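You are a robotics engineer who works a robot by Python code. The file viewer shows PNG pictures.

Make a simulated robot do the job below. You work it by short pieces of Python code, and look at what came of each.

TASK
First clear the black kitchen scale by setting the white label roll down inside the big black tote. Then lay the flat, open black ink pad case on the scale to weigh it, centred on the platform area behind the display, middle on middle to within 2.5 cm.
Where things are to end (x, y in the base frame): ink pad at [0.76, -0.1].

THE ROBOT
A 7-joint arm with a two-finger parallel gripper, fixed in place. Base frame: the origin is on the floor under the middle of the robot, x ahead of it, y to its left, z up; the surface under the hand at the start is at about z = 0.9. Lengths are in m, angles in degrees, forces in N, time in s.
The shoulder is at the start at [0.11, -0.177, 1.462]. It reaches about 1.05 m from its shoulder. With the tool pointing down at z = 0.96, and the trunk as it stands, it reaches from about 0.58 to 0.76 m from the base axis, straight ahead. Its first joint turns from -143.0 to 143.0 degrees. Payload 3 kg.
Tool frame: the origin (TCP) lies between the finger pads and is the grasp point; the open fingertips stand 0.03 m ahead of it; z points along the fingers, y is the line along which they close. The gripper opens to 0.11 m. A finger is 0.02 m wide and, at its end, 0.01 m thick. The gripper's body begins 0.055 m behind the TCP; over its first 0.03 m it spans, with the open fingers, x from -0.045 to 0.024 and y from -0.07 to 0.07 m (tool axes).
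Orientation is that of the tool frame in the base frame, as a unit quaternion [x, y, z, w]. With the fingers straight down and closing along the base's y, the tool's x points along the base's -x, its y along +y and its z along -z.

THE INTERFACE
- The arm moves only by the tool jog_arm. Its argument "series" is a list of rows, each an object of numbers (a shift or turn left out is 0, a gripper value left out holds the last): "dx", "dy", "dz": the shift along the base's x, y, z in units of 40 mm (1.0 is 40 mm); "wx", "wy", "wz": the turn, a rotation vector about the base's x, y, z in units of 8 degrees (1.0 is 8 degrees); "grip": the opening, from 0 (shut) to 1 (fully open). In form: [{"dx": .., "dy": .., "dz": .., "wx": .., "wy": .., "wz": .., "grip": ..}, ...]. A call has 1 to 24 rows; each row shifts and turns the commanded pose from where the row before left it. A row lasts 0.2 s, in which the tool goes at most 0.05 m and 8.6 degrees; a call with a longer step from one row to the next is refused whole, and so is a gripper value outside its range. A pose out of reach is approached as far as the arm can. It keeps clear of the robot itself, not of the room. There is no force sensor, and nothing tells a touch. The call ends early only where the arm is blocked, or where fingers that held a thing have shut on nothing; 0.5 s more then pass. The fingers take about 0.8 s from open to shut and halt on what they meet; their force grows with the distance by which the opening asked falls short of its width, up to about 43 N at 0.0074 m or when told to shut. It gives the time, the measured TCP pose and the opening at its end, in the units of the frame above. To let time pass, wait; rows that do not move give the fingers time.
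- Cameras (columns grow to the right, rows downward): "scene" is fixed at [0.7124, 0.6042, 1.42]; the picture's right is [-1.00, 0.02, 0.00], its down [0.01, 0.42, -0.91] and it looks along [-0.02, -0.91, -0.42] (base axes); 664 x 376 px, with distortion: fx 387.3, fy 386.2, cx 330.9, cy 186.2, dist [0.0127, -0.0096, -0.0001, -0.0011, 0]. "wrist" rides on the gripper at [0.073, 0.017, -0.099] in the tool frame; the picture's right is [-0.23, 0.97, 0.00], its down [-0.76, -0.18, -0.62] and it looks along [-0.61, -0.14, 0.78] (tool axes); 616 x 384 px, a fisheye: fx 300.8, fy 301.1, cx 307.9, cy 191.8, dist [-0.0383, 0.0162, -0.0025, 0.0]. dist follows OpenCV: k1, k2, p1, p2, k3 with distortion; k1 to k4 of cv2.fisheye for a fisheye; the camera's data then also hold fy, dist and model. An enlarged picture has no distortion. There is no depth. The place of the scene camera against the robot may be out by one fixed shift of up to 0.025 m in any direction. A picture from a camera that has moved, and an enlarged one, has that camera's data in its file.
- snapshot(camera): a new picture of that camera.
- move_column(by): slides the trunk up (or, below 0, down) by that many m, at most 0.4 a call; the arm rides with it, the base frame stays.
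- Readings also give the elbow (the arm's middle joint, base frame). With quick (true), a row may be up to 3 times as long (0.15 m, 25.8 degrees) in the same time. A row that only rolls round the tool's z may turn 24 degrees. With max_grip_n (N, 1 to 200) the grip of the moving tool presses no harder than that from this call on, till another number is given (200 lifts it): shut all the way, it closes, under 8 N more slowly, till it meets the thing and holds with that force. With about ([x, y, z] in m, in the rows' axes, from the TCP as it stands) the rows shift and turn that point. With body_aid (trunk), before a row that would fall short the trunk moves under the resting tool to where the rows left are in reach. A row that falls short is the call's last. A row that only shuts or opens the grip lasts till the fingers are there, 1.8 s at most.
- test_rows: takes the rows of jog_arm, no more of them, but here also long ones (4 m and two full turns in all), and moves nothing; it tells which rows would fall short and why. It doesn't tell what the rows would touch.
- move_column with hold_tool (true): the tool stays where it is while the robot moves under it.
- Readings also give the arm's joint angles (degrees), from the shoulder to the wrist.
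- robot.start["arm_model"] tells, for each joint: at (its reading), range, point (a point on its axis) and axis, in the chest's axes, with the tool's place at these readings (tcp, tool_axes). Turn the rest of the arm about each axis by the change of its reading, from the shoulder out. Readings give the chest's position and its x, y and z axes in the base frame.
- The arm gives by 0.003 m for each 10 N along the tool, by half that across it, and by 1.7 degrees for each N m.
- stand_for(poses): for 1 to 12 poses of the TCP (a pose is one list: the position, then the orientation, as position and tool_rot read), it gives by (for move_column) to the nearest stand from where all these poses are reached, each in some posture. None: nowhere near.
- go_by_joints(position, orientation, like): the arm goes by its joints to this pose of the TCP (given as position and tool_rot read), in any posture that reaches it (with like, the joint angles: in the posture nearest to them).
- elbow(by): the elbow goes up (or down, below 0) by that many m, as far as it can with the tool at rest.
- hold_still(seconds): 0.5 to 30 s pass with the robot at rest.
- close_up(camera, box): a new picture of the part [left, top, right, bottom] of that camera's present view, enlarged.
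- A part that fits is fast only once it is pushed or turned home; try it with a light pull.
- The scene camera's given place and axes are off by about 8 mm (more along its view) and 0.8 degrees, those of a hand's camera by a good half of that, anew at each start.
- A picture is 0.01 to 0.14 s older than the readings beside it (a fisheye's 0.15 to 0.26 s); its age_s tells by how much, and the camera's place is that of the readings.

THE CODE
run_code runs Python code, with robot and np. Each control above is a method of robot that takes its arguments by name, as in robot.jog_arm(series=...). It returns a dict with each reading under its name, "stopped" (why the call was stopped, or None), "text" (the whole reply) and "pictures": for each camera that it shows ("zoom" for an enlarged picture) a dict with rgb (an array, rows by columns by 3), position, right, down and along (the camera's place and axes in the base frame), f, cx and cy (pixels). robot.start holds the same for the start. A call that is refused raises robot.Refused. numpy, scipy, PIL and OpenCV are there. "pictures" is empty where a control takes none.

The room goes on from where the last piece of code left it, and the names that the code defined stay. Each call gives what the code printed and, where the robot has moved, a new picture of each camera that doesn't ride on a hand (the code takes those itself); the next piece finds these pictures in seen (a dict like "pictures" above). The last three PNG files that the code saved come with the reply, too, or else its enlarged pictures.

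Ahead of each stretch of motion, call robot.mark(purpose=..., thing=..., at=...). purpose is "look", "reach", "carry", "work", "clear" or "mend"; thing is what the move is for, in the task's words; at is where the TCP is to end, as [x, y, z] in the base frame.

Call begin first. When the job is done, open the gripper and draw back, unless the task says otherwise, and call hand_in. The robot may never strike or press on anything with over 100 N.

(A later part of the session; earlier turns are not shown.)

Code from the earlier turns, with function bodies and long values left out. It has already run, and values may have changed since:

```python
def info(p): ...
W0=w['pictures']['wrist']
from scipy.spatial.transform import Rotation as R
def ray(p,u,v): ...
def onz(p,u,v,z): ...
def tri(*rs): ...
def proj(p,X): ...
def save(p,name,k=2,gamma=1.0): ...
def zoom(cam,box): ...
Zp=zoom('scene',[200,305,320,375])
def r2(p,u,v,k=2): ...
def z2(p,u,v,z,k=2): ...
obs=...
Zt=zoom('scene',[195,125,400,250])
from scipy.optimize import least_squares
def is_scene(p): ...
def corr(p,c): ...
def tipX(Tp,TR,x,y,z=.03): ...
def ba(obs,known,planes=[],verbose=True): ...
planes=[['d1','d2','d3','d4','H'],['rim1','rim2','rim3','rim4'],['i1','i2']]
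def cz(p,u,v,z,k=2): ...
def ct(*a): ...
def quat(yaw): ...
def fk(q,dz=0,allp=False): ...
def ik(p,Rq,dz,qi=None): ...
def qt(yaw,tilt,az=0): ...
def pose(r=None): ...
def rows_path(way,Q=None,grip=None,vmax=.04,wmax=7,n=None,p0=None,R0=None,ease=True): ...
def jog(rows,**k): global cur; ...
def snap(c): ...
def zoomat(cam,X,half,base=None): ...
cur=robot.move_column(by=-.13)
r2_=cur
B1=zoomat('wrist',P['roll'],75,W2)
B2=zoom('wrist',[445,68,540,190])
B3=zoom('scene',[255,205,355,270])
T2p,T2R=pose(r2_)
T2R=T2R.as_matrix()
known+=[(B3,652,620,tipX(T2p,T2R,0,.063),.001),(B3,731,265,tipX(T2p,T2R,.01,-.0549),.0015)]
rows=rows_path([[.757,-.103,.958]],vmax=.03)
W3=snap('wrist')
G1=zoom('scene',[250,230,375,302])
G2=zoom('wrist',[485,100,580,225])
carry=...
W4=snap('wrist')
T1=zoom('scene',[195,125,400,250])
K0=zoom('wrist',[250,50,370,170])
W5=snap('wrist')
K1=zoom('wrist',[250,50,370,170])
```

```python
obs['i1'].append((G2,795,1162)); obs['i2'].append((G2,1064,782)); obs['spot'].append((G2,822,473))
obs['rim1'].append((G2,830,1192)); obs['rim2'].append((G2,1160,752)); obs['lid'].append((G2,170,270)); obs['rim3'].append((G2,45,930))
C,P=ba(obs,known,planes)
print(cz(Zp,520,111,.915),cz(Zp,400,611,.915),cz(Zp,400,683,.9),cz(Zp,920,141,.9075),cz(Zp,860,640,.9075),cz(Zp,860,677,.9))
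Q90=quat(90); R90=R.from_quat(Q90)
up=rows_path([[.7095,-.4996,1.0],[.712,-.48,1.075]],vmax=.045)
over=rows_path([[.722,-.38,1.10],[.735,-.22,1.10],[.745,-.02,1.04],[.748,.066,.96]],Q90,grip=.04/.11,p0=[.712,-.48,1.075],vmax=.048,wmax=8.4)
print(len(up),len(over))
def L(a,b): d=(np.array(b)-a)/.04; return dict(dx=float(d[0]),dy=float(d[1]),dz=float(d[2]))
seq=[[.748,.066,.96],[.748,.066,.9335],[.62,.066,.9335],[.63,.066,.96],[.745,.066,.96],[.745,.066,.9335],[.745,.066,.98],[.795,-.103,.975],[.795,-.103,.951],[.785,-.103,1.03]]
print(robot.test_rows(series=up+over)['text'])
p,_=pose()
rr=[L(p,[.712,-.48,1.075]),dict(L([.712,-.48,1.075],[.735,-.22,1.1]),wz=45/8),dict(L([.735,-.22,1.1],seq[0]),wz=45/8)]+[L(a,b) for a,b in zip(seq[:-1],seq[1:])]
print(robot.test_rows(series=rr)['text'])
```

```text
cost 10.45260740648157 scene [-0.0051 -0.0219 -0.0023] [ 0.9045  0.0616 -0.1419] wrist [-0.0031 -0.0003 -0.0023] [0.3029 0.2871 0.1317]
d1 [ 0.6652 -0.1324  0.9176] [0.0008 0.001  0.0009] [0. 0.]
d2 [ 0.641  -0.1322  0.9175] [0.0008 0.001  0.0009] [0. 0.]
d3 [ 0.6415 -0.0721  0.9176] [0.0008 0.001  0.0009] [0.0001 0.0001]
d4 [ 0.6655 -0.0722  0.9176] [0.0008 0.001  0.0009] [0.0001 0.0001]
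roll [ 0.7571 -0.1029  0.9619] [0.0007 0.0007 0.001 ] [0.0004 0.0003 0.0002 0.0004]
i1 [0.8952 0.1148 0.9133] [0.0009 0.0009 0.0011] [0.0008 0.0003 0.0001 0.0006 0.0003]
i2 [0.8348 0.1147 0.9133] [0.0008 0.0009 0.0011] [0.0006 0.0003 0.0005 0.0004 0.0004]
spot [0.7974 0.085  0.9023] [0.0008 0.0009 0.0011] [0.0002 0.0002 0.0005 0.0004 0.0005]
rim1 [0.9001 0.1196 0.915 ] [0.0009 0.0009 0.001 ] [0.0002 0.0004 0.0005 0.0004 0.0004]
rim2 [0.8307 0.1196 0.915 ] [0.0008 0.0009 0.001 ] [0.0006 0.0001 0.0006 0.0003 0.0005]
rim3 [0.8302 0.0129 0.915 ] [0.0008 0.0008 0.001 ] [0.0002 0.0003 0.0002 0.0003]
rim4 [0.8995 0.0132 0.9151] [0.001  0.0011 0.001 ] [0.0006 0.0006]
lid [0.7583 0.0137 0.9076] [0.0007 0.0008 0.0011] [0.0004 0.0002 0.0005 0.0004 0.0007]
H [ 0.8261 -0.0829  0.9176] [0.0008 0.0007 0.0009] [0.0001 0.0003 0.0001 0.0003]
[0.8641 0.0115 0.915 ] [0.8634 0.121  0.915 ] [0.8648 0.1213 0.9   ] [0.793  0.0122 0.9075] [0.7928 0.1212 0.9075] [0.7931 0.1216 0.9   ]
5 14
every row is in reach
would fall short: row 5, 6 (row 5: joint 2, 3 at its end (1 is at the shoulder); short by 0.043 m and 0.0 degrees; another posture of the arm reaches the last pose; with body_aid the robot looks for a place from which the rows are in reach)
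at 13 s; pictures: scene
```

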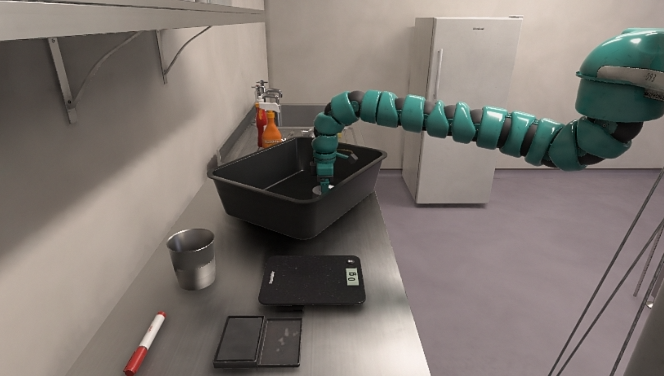

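```python
qs=np.array([15,32,-18,0,4,-32,-55.])
for dz in (0,-.03,-.06,-.09,-.13,-.16):
    ok=[x for x in np.arange(.58,.79,.005) if ik(np.array([x,.066,.9335]),Q90,dz,qs)[1]<3e-4]
    ok2=[x for x in np.arange(.76,.83,.005) if ik(np.array([x,-.103,.951]),Q90,dz,qs)[1]<3e-4]
    print(dz,round(min(ok),3),round(max(ok),3),round(max(ok2),3))
pre=rr[:3]
for x in (.75,.755,.76,.765,.77,.775,.675,.67,.665,.66,.65):
    print(x,robot.test_rows(series=pre+[L(seq[0],[.748,.066,.9335]),L([.748,.066,.9335],[x,.066,.9335])])['text'][:150])
```

```text
0 0.58 0.73 0.775
-0.03 0.58 0.74 0.785
-0.06 0.58 0.745 0.79
-0.09 0.58 0.75 0.795
-0.13 0.58 0.755 0.8
-0.16 0.58 0.76 0.8
0.75 every row is in reach
0.755 every row is in reach
0.76 every row is in reach
0.765 every row is in reach
0.77 would fall short: row 5 (row 5: the arm can't take that pose from this posture; short by 0.004 m and 0.0 degrees; no clear posture reaches the last po
0.775 would fall short: row 5 (row 5: the arm can't take that pose from this posture; short by 0.008 m and 0.0 degrees; no clear posture reaches the last po
0.675 every row is in reach
0.67 every row is in reach
0.665 every row is in reach
0.66 every row is in reach
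0.65 would fall short: row 5 (row 5: joint 2, 3 at its end (1 is at the shoulder); short by 0.015 m and 0.0 degrees; the last pose is in reach with the tru
at 13 s; pictures: scene
```

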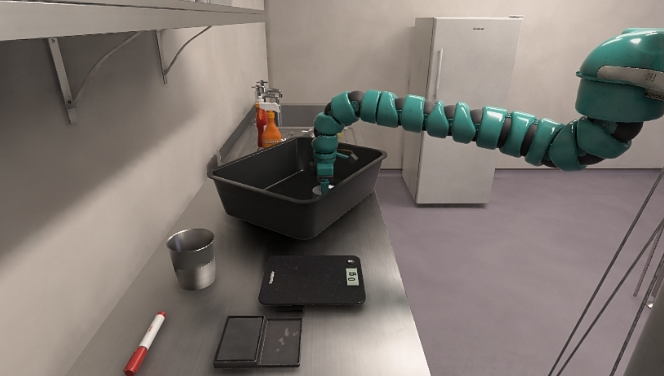

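```python
for dz in (-.13,-.09,-.06):
    q=qs.copy()
    for x in np.arange(.75,.60,-.02):
        q,e=ik(np.array([x,.066,.9335]),Q90,dz,q); print(dz,round(x,3),np.round(q,1),round(e,4))
print(robot.test_rows(series=pre+[L(seq[0],[.748,.066,.9335]),L([.748,.066,.9335],[.64,.066,.9335])])['text'])
for a,b in ((.75,.64),(.745,.63),(.74,.62)):
    print(robot.stand_for(poses=[[a,.066,.9335]+Q90,[b,.066,.9335]+Q90,[.793,-.103,.951]+Q90])['text'])
for tl,x in ((3,.775),(4,.775),(5,.775),(6,.777)):
    Q=qt(90,tl); p=np.array([x,.066,.904])-.03*R.from_quat(Q).as_matrix()[:,2]; print(tl,x,ik(p,Q,-.13,qs))
```

```text
-0.13 0.75 [ -2.5  28.1 -11.4   5.2  -2.3 -35.2 -65.5] 0.0
-0.13 0.73 [ -0.2  30.1 -13.4   1.1   0.2 -31.6 -63. ] 0.0
-0.13 0.71 [ -0.   31.6 -14.   -1.8   2.2 -29.  -62.1] 0.0
-0.13 0.69 [  0.1  32.7 -14.7  -4.1   3.9 -26.9 -61.5] 0.0
-0.13 0.67 [ -0.1  33.6 -15.3  -6.    5.6 -25.1 -61.2] 0.0
-0.13 0.65 [ -0.5  34.4 -15.8  -7.8   7.2 -23.4 -61.1] 0.0
-0.13 0.63 [ -0.9  35.1 -16.3  -9.4   8.9 -21.8 -61.2] 0.0
-0.13 0.61 [ -1.2  35.7 -16.9 -10.9  10.7 -20.4 -61.4] 0.0
-0.09 0.75 [ -3.3  25.5 -11.    7.7  -5.3 -36.  -66.8] 0.0
-0.09 0.73 [  2.5  27.7 -15.6   2.8  -3.5 -31.8 -61.9] 0.0
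-0.09 0.71 [  3.3  29.3 -16.6  -0.4  -1.1 -28.9 -60.1] 0.0
-0.09 0.69 [  3.5  30.5 -17.4  -2.8   0.9 -26.7 -58.9] 0.0
-0.09 0.67 [  3.6  31.5 -18.2  -4.8   2.7 -24.7 -58.1] 0.0
-0.09 0.65 [  3.4  32.3 -18.9  -6.6   4.5 -23.  -57.5] 0.0
-0.09 0.63 [  3.3  33.  -19.6  -8.2   6.3 -21.4 -57.1] 0.0
-0.09 0.61 [  3.8  33.6 -21.   -9.6   8.3 -20.  -56.5] 0.0
-0.06 0.75 [-10.9  24.1  -5.2   8.9  -3.3 -35.9 -70.1] 0.0014
-0.06 0.73 [-11.   27.4  -5.4   1.8  -1.5 -29.9 -68.3] 0.0
-0.06 0.71 [-11.1  28.8  -5.8  -1.4  -0.8 -27.  -67.3] 0.0
-0.06 0.69 [-11.5  29.8  -6.   -3.8  -0.2 -24.7 -66.5] 0.0
-0.06 0.67 [-11.6  30.5  -6.5  -5.8   0.4 -22.7 -65.5] 0.0
-0.06 0.65 [-11.5  31.2  -7.3  -7.6   1.  -20.9 -64.5] 0.0
-0.06 0.63 [-11.2  31.7  -8.2  -9.3   1.7 -19.3 -63.3] 0.0
-0.06 0.61 [-10.6  32.1  -9.5 -10.7   2.5 -17.7 -62. ] 0.0
would fall short: row 5 (row 5: joint 3, 6 at its end (1 is at the shoulder); short by 0.019 m and 0.0 degrees; the last pose is in reach with the trunk moved by 0.1 m; with body_aid the robot looks for a place from which the rows are in reach)
by: 0.1
by: 0.1
by: 0.1
3 0.775 (array([-10.5642,  26.3956,  -5.3023,   8.8633,  -3.281 , -37.103 ,
       -70.3644]), np.float64(0.0032216783807048166))
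4 0.775 (array([-10.6909,  26.387 ,  -5.3387,   8.8586,  -3.6871, -36.9496,
       -70.3145]), np.float64(0.0006126753452707984))
5 0.775 (array([ -3.8488,  26.7679, -10.6868,   7.7939,  -5.8989, -35.8206,
       -67.1936]), np.float64(5.966549623665206e-08))
6 0.777 (array([ -2.1378,  26.9338, -12.0514,   7.3487,  -6.6004, -35.1438,
       -66.2753]), np.float64(4.3875623553516395e-08))
at 13 s; pictures: scene
```

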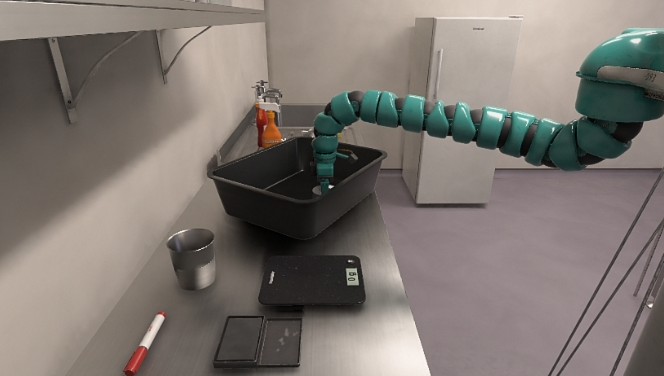

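```python
a=[.748,.066,.9335]
fine=[{'dx':-.25}]*13
print(robot.test_rows(series=pre+[L(seq[0],a)]+fine)['text'])
# shut fingers in the lid, lean 5 deg fading out during the slide
b=[.7725,.066,.9345]
alt=pre+[dict(L(seq[0],b),wy=-5/8),dict(L(b,[.74,.066,.9335]),wy=5/8),L([.74,.066,.9335],[.672,.066,.9335])]
print(robot.test_rows(series=alt)['text'])
```

```text
would fall short: row 13, 14, 15, 16, 17 (row 13: joint 3 at its end (1 is at the shoulder); short by 0.006 m and 0.0 degrees; the last pose is in reach with the trunk moved by 0.1 m; with body_aid the robot looks for a place from which the rows are in reach)
every row is in reach
at 13 s; pictures: scene
```

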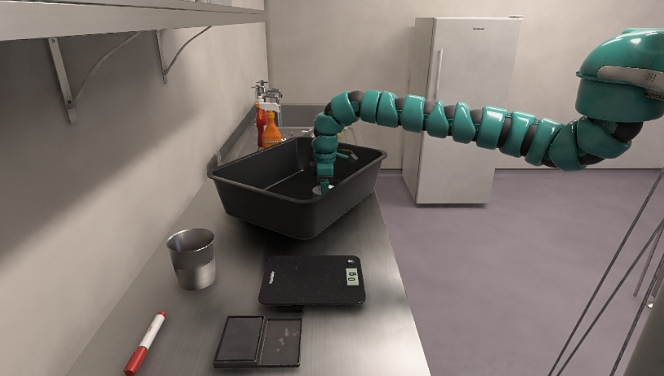

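```python
robot.mark(purpose='clear',thing='white label roll',at=[.712,-.48,1.075])
up=rows_path([[.7095,-.4996,1.0],[.712,-.48,1.075]],vmax=.045)
jog([{'grip':.95}]+up)
W6=snap('wrist'); save(W6,'a.png',2,.6)
T2=zoom('scene',[195,125,400,250]); save(T2,'b.png',2,.6)
```

```text
clock: 15.2
position: [0.7132, -0.4799, 1.076]
tool_rot: [0.0, 1.0, -0.002, -0.001]
finger_gap: 0.1048
joint angles: [48.9, 35.8, -14.5, 2.1, 8.8, -37.8, -17.5]
elbow: [0.5057, -0.4099, 1.2934]
joints allow a turn about the tool's z of: [190.0, -150.0]
trunk travel left (down, up): [-0.639, 0.251]
chest position: [0.0033, -0.003, 1.2454]
chest axes: [[1.0, -0.0001, -0.0022], [0.0001, 1.0, 0.0026], [0.0022, -0.0026, 1.0]]
at 15 s; pictures: scene, a.png, b.png
```

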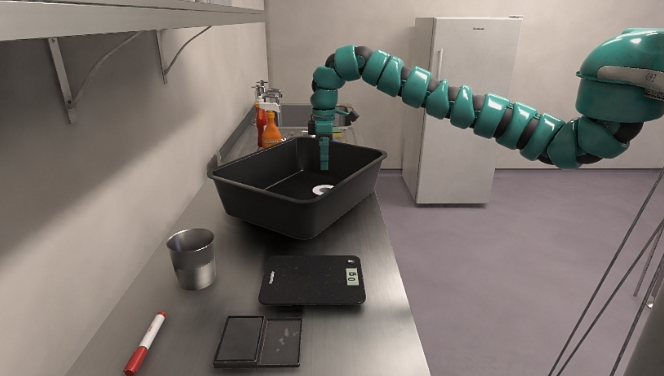

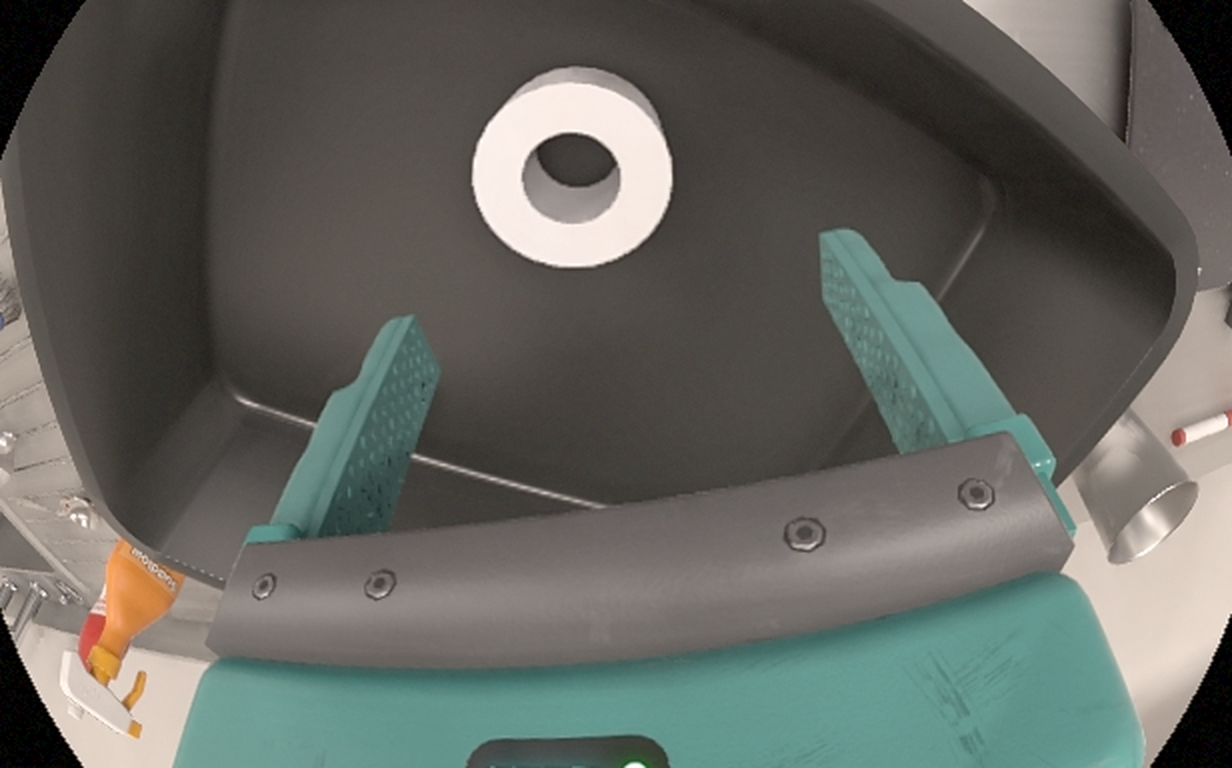

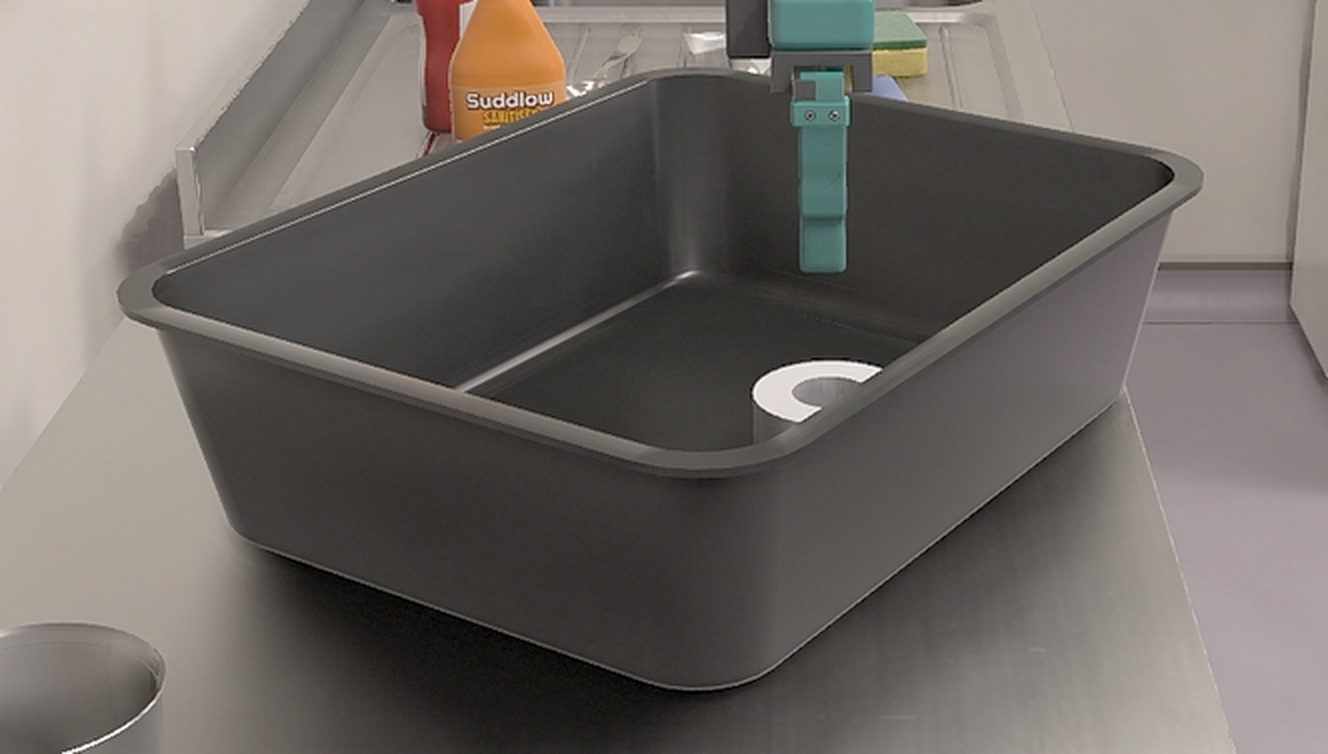

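```python
Qh=qt(90,6); zt=R.from_quat(Qh).as_matrix()[:,2]
hook=np.array([.775,.0665,.904])-.03*zt; hov=hook+[0,0,.02]
over=rows_path([[.722,-.38,1.098],[.738,-.22,1.098],[.762,-.01,1.035],hov],Qh,grip=0,vmax=.048,wmax=8.4)
t=robot.test_rows(series=over+[L(hov,hook)])['text']; print(len(over),t,hook)
if t.startswith('every'):
    robot.mark(purpose='reach',thing='ink pad case',at=hook.tolist())
    jog(over); rh=cur
    W7=snap('wrist'); save(W7,'a.png',2,.7); print(info(W7))
    H1=zoom('scene',[200,295,340,375]); save(H1,'b.png',2,.7)
    H2=zoomat('wrist',[.795,.075,.905],90,W7); save(H2,'c.png',2,.7)
```

```text
14 every row is in reach [0.7719 0.0665 0.9338]
clock: 18.9
position: [0.7724, 0.068, 0.9525]
tool_rot: [0.708, -0.704, 0.035, -0.037]
finger_gap: 0.0372
joint angles: [2.1, 32.1, -15.9, 0.7, 0.4, -31.0, -60.6]
elbow: [0.5565, -0.0391, 1.21]
joints allow a turn about the tool's z of: [250.0, -110.0]
trunk travel left (down, up): [-0.639, 0.251]
chest position: [0.0019, -0.0019, 1.2497]
chest axes: [[1.0, 0.0002, -0.0024], [-0.0002, 1.0, 0.0008], [0.0024, -0.0008, 1.0]]
{'position': array([ 0.7458, -0.0057,  1.0498]), 'right': array([-0.9702,  0.2217, -0.0974]), 'down': array([0.11  , 0.7618, 0.6385]), 'along': array([ 0.2158,  0.6087, -0.7634]), 'f': 300.8, 'cx': 307.9, 'cy': 191.8, 'fy': 301.1, 'dist': array([-0.0383,  0.0162, -0.0025,  0.    ]), 'model': 'fisheye', 'age_s': 0.171}
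at 20 s; pictures: scene, a.png, b.png, c.png
```

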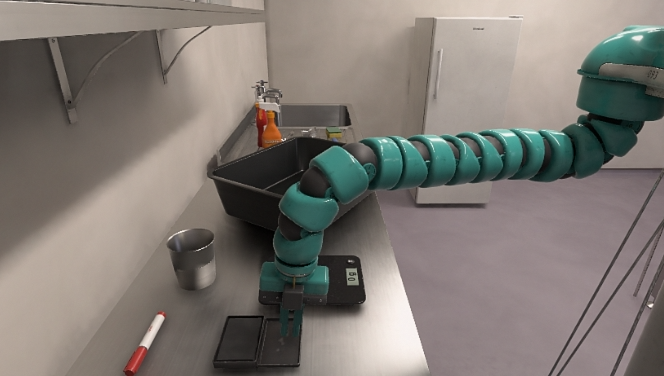

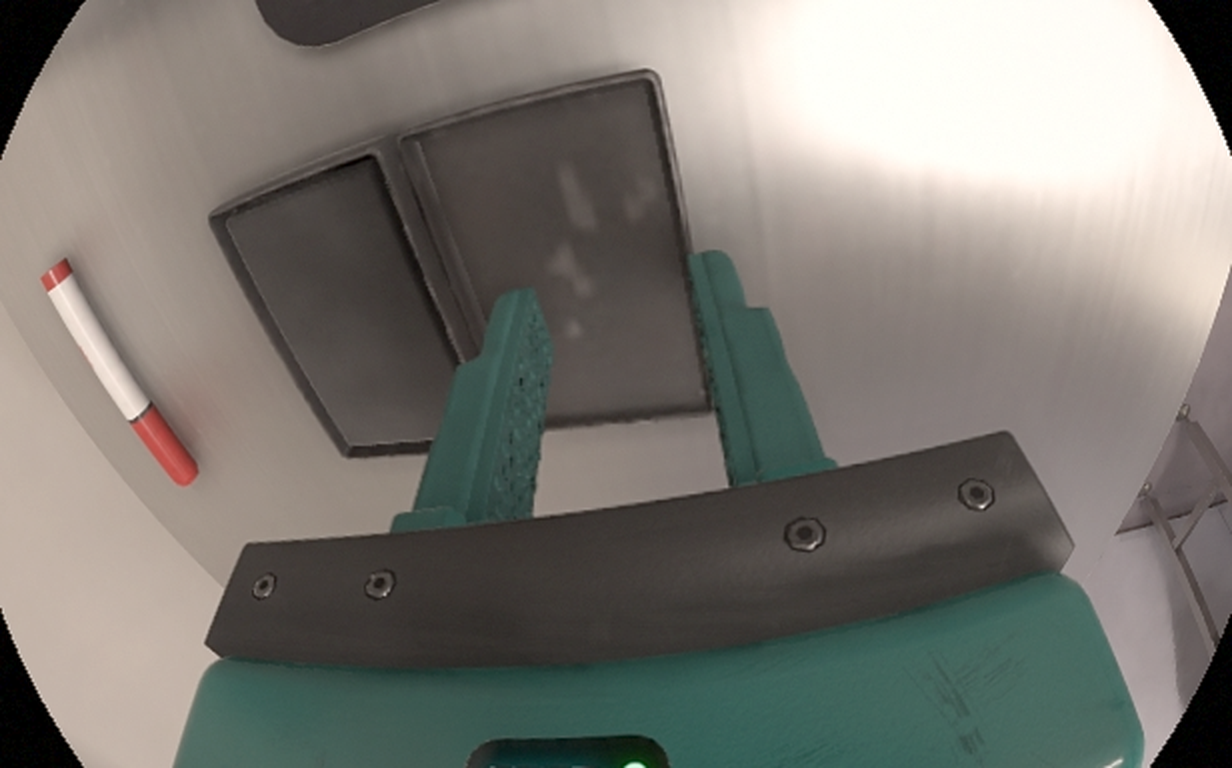

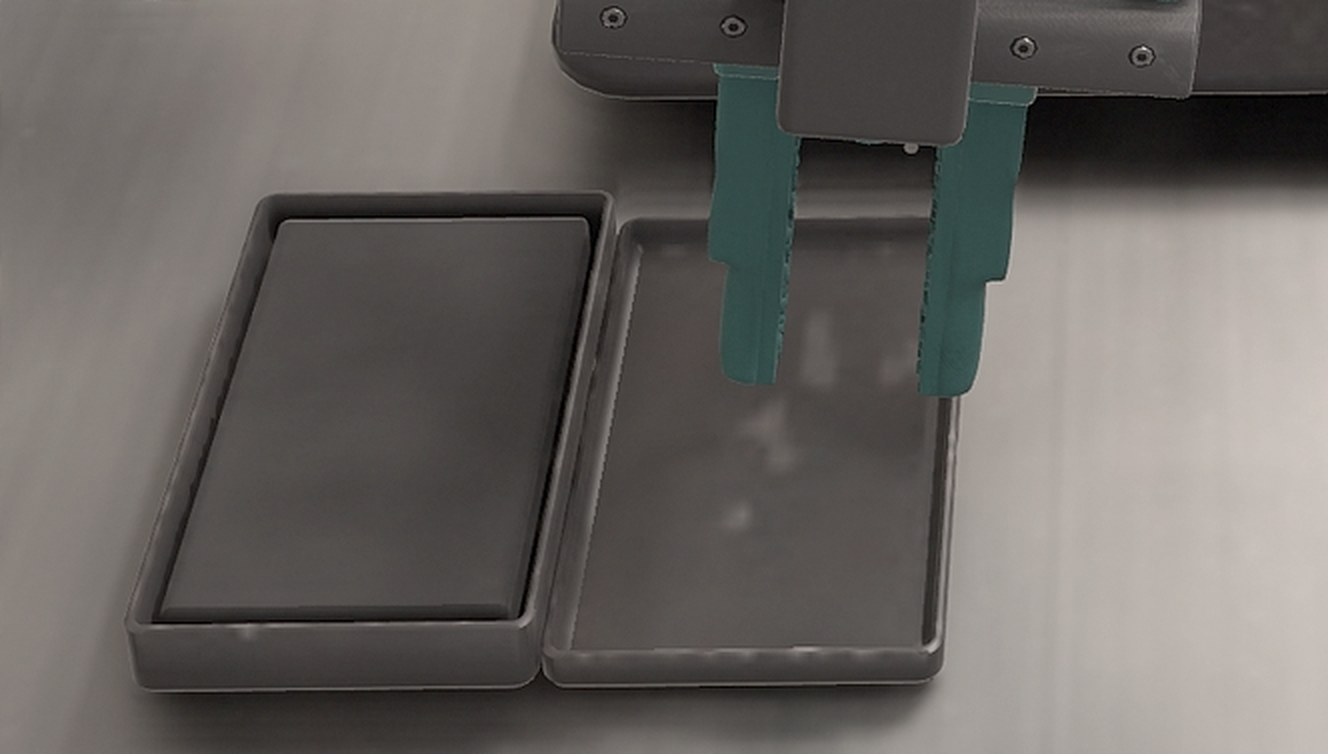

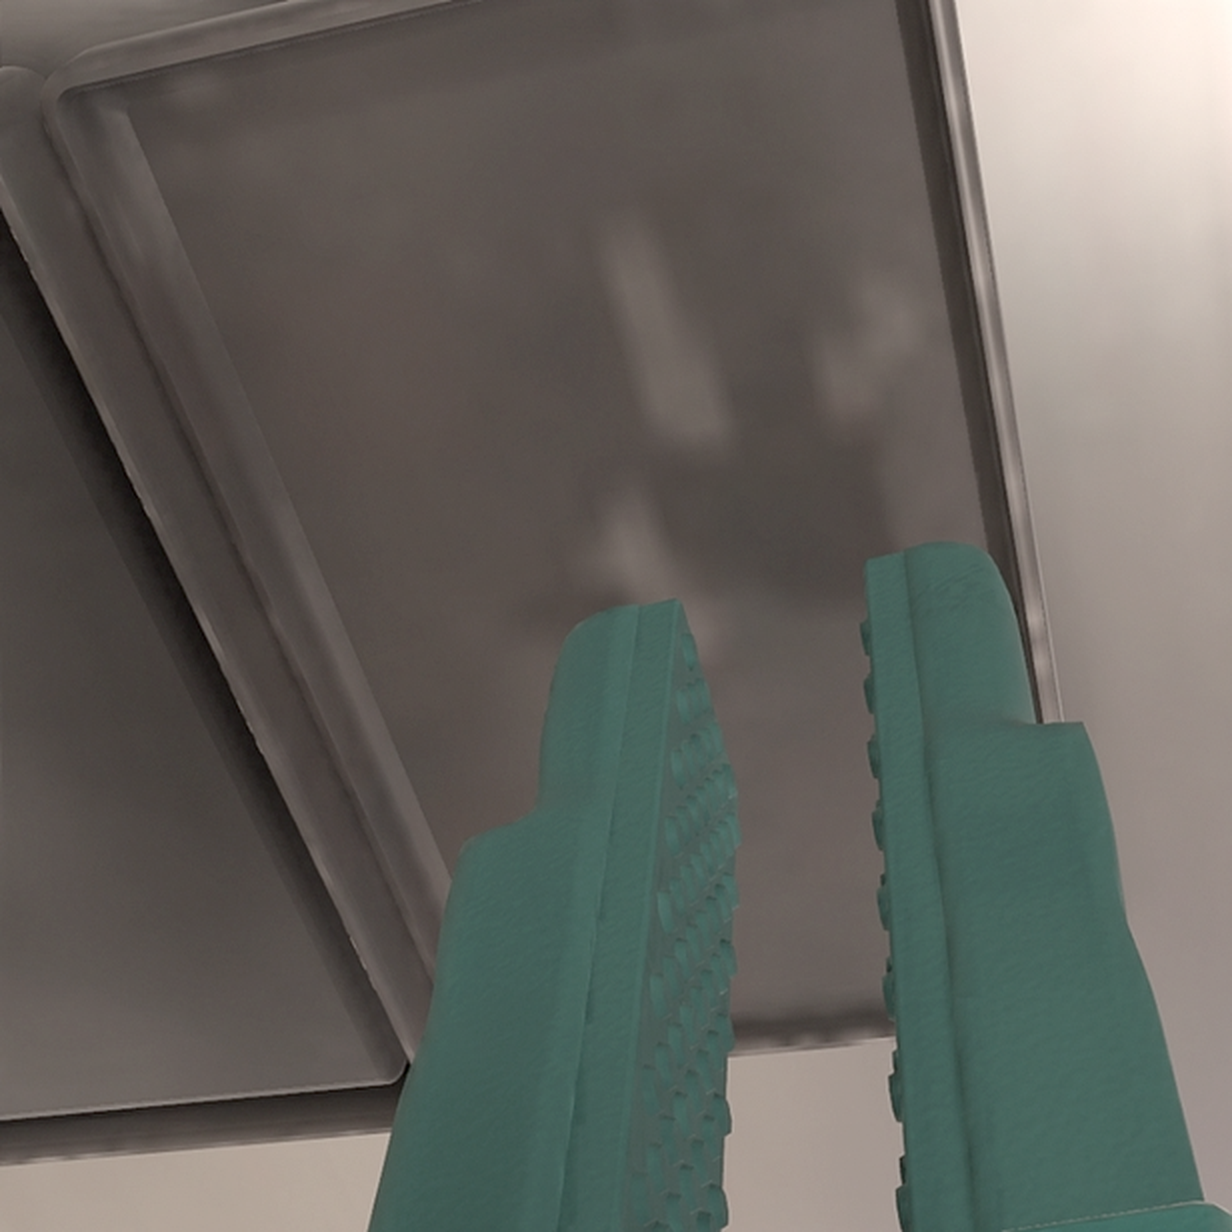

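```python
s=robot.snapshot(camera='wrist'); print({k:v for k,v in s.items() if k!='pictures'})
W7=s['pictures']['wrist']; save(W7,'a.png',2,.7); print(info(W7))
H1=zoom('scene',[200,295,340,375]); save(H1,'b.png',2,.7)
H2=zoom('wrist',[130,40,365,235]); save(H2,'c.png',2,.7)
```

```text
{'stopped': None, 'text': 'taken', 'taken': ''}
{'position': array([ 0.7466, -0.0042,  1.0503]), 'right': array([-0.9699,  0.2227, -0.0986]), 'down': array([0.109 , 0.7592, 0.6417]), 'along': array([ 0.2178,  0.6115, -0.7606]), 'f': 300.8, 'cx': 307.9, 'cy': 191.8, 'fy': 301.1, 'dist': array([-0.0383,  0.0162, -0.0025,  0.    ]), 'model': 'fisheye', 'age_s': 0.187}
at 20 s; pictures: a.png, b.png, c.png
```

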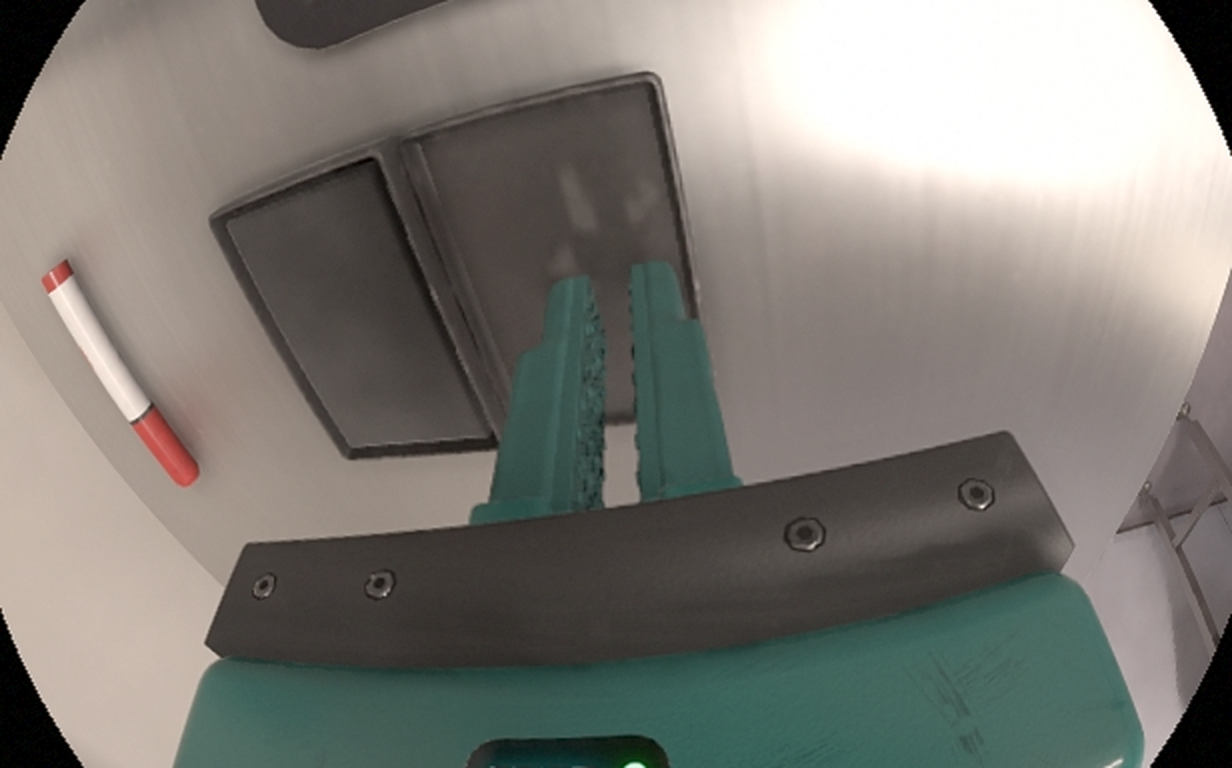

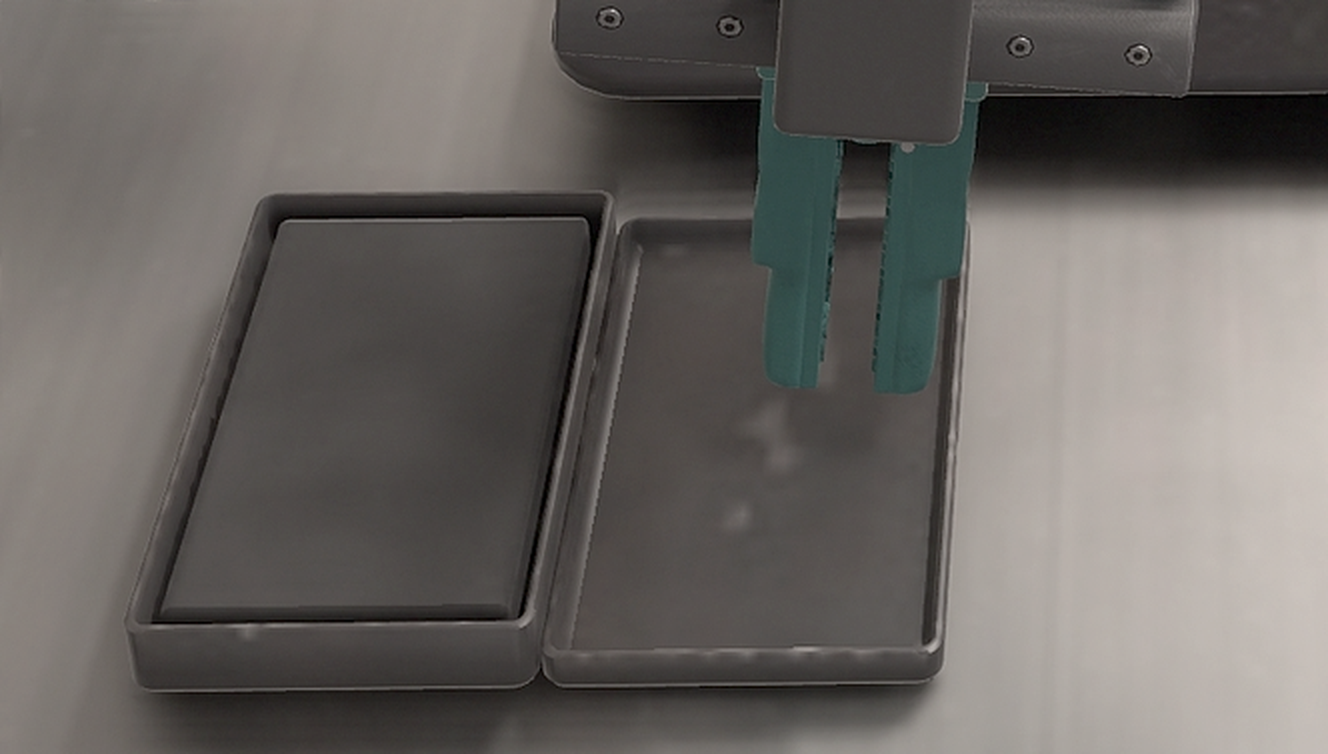

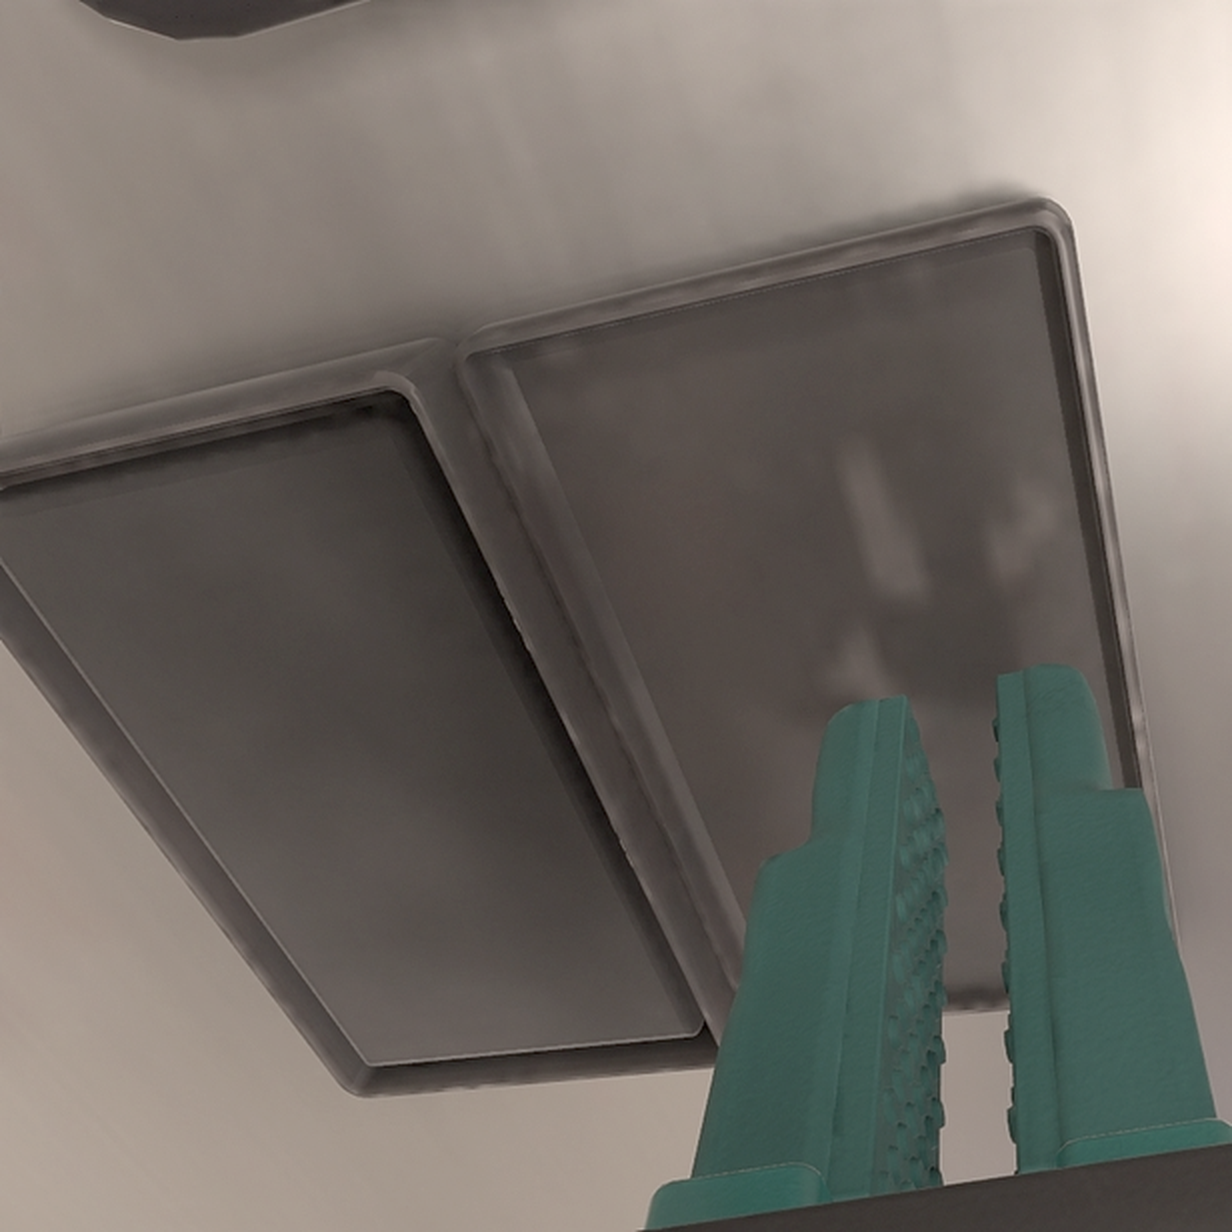

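```python
def pnp(p,pts):
    pc=corr(p,C)
    def mk(x):
        q=dict(pc); Rm=R.from_rotvec(x[3:]).as_matrix(); q['position']=pc['position']+x[:3]
        for k in('right','down','along'): q[k]=Rm@pc[k]
        return q
    def f(x):
        q=mk(x); out=[x[:3]/.002,x[3:]/np.radians(.3)]
        for X,u,v in pts:
            o,d=r2(q,u,v); out.append(np.cross(X-o,d)/.0004)
        return np.concatenate(out)
    r=least_squares(f,np.zeros(6)); print('pnp',r.x[:3],np.degrees(r.x[3:]),r.cost); return mk(r.x)
q=pnp(H2,[(P['lid'],1055,218),(P['rim3'],403,383),(P['i1'],370,1063),(P['i2'],700,1031),(P['rim1'],355,1092)])
o1,d1=r2(q,950,686); o2,d2=r2(corr(H1,C),846,390)
print(tri((o1+[0,.0095,0],d1),(o2-[0,.0095,0],d2)))
p,Rr=pose(); print('reading tip',p+Rr.apply([0,0,.03]))
print('lid wall inner',z2(q,1106,560,.9075),z2(q,1088,560,.9023),'outer',z2(q,1122,560,.9075))
print('hinge',z2(q,618,620,.9023),z2(q,572,620,.9075),z2(q,530,620,.915))
```

```text
pnp [-0.0012 -0.0048  0.0001] [-0.0323 -0.0558 -0.0839] 5.001695350180476
(array([0.7774, 0.0655, 0.9231]), [0.00032675829514801016, 0.0003267582951479478])
reading tip [0.7755 0.0681 0.9227]
lid wall inner [0.7588 0.0508 0.9075] [0.7614 0.0527 0.9023] outer [0.7569 0.0512 0.9075]
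hinge [0.8244 0.0495 0.9023] [0.8279 0.0463 0.9075] [0.829  0.0423 0.915 ]
at 20 s; pictures: none, as the robot has not moved
```

```python
rows=[dict(dx=.0005/.04,dz=-.007/.04,grip=0),dict(dx=.0005/.04,dz=-.007/.04),dict(dz=-.0035/.04),dict(dz=-.0015/.04)]
jog(rows,max_grip_n=200); rk=cur
W8=snap('wrist'); print(info(W8))
J1=zoom('scene',[200,295,340,375]); save(J1,'b.png',2,.7)
J2=zoom('wrist',[150,40,385,235]); save(J2,'c.png',2,.7)
```

```text
clock: 22.2
position: [0.7739, 0.0672, 0.9334]
tool_rot: [0.708, -0.704, 0.034, -0.039]
finger_gap: 0.0001
joint angles: [2.2, 31.6, -15.8, 0.4, -0.1, -30.1, -60.8]
elbow: [0.5539, -0.039, 1.1964]
joints allow a turn about the tool's z of: [250.0, -110.0]
trunk travel left (down, up): [-0.639, 0.251]
chest position: [0.0018, -0.0018, 1.2497]
chest axes: [[1.0, 0.0, -0.0023], [0.0, 1.0, 0.0007], [0.0023, -0.0007, 1.0]]
{'position': array([ 0.746 , -0.0064,  1.0309]), 'right': array([-0.9704,  0.2215, -0.0964]), 'down': array([0.1096, 0.7591, 0.6417]), 'along': array([ 0.2153,  0.6122, -0.7609]), 'f': 300.8, 'cx': 307.9, 'cy': 191.8, 'fy': 301.1, 'dist': array([-0.0383,  0.0162, -0.0025,  0.    ]), 'model': 'fisheye', 'age_s': 0.169}
at 22 s; pictures: scene, b.png, c.png
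```

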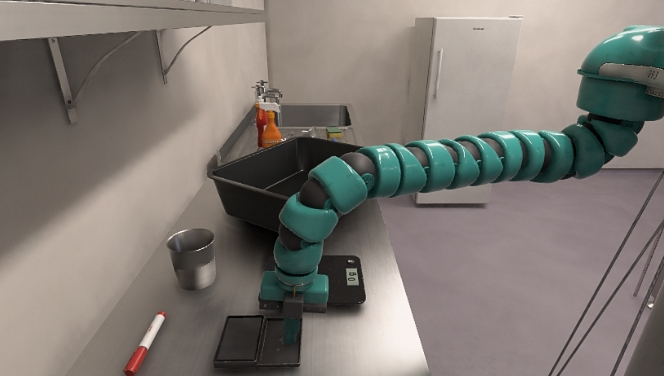

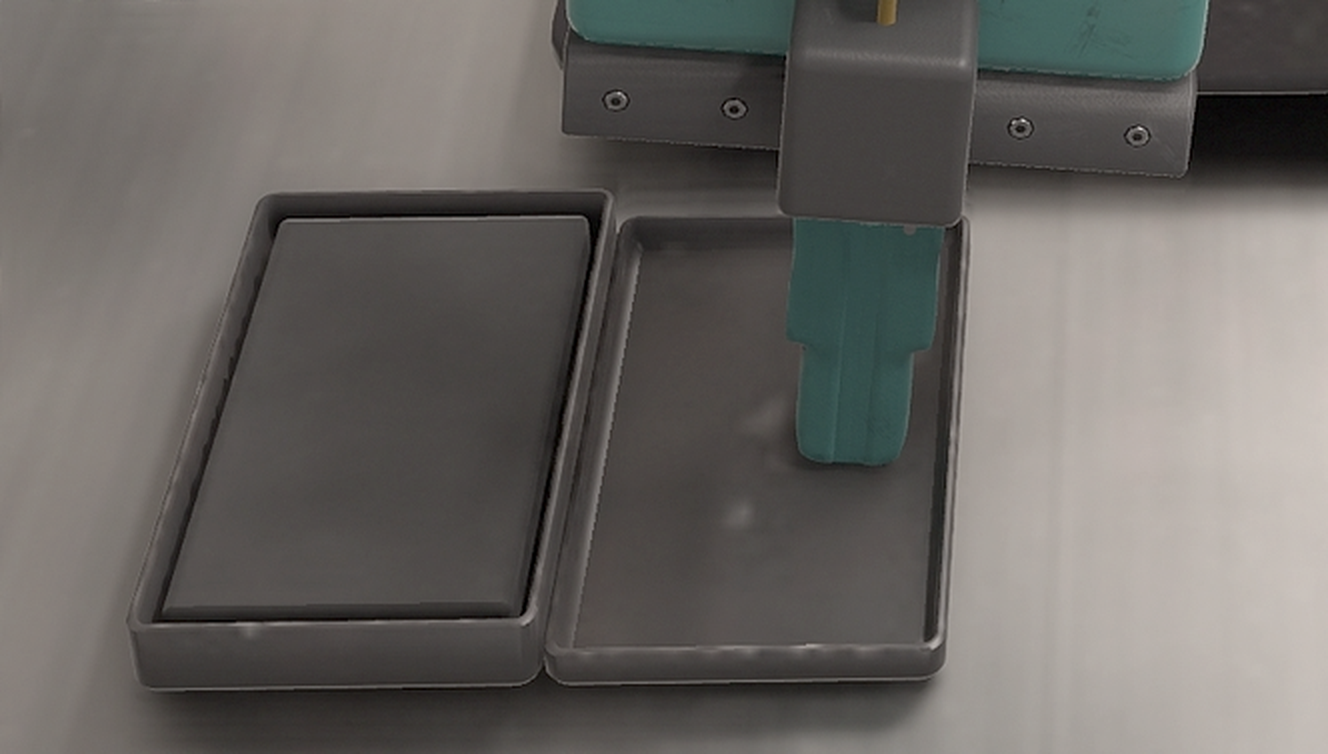

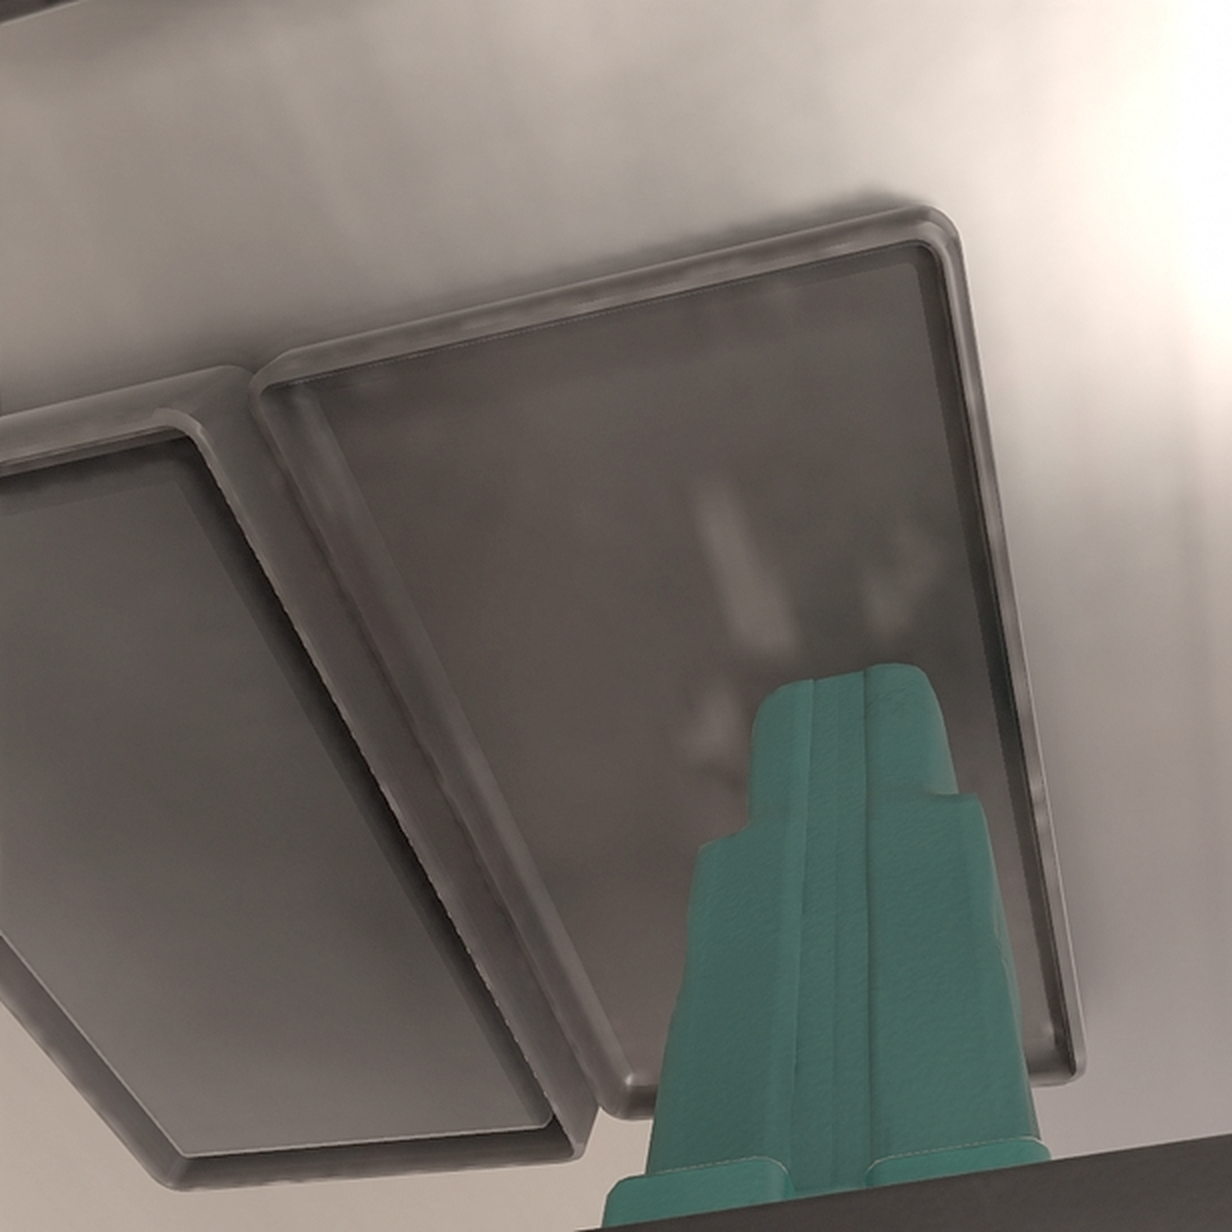

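```python
sh=np.array([-.0004,-.0006,0])
q=pnp(J2,[(P['lid']+sh,940,230),(P['rim3']+sh,188,420),(P['i1']+sh,186,1153),(P['i2']+sh,550,1121),(P['rim1']+sh,172,1186),(P['rim2']+sh,580,1155)])
o1,d1=r2(q,838,675); o2,d2=r2(corr(J1,C),848,464)
print(tri((o1+[0,.0095,0],d1),(o2-[0,.0095,0],d2)))
# screws on the gripper body: how far did they sink?
for a,b in (((609,18),(616,100)),((1139,55),(1137,134))):
    oa,da=r2(corr(H1,C),*a); ob,db=r2(corr(J1,C),*b)
    print((ob+db*(.0895-ob[1])/db[1])-(oa+da*(.0895-oa[1])/da[1]))
```

```text
pnp [-0.0006 -0.003   0.0007] [ 0.0341 -0.1466 -0.2932] 4.486467821987273
(array([0.7777, 0.0651, 0.9042]), [0.00015194676910983677, 0.0001519467691097369])
[-0.      0.     -0.0179]
[ 0.0005  0.     -0.0175]
at 22 s; pictures: none, as the robot has not moved
```

```python
dxs=np.array([.006,.011,.014,.014,.014,.014,.014,.011,.005])
wy=np.array([.5,1,1.25,1.25,1,1,0,0,0])
gr=[0,0,.013,.018,.023,.028,.033,.038,.038]
rows=[dict(dx=float(-d/.04),wy=float(a/8),grip=g/.11) for d,a,g in zip(dxs,wy,gr)]
t=robot.test_rows(series=rows)['text']; print(dxs.sum(),t)
if t.startswith('every'):
    robot.mark(purpose='work',thing='ink pad case',at=[.674,.067,.9333])
    jog(rows,about=[.0031,0,-.0298]); rd=cur
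    W9=snap('wrist'); print(info(W9)); save(W9,'a.png',2,.7)
    M1=zoom('scene',[250,295,390,375]); save(M1,'b.png',2,.7)
    M2=zoom('wrist',[140,40,400,235]); save(M2,'c.png',2,.7)
```

```text
0.10300000000000001 every row is in reach
clock: 24.4
position: [0.672, 0.067, 0.9354]
tool_rot: [0.709, -0.705, 0.0, -0.001]
finger_gap: 0.0376
joint angles: [29.8, 30.6, -35.5, 2.6, 1.6, -33.5, -48.9]
elbow: [0.5066, -0.0753, 1.1856]
joints allow a turn about the tool's z of: [230.0, -120.0]
trunk travel left (down, up): [-0.639, 0.251]
chest position: [0.0015, -0.0021, 1.2497]
chest axes: [[1.0, 0.0, -0.0021], [0.0, 1.0, 0.0009], [0.0021, -0.0009, 1.0]]
{'position': array([ 0.6555, -0.0067,  1.0324]), 'right': array([-0.9753,  0.2208, -0.0005]), 'down': array([0.1722, 0.7617, 0.6246]), 'along': array([ 0.1382,  0.6091, -0.781 ]), 'f': 300.8, 'cx': 307.9, 'cy': 191.8, 'fy': 301.1, 'dist': array([-0.0383,  0.0162, -0.0025,  0.    ]), 'model': 'fisheye', 'age_s': 0.187}
at 24 s; pictures: scene, a.png, b.png, c.png
```

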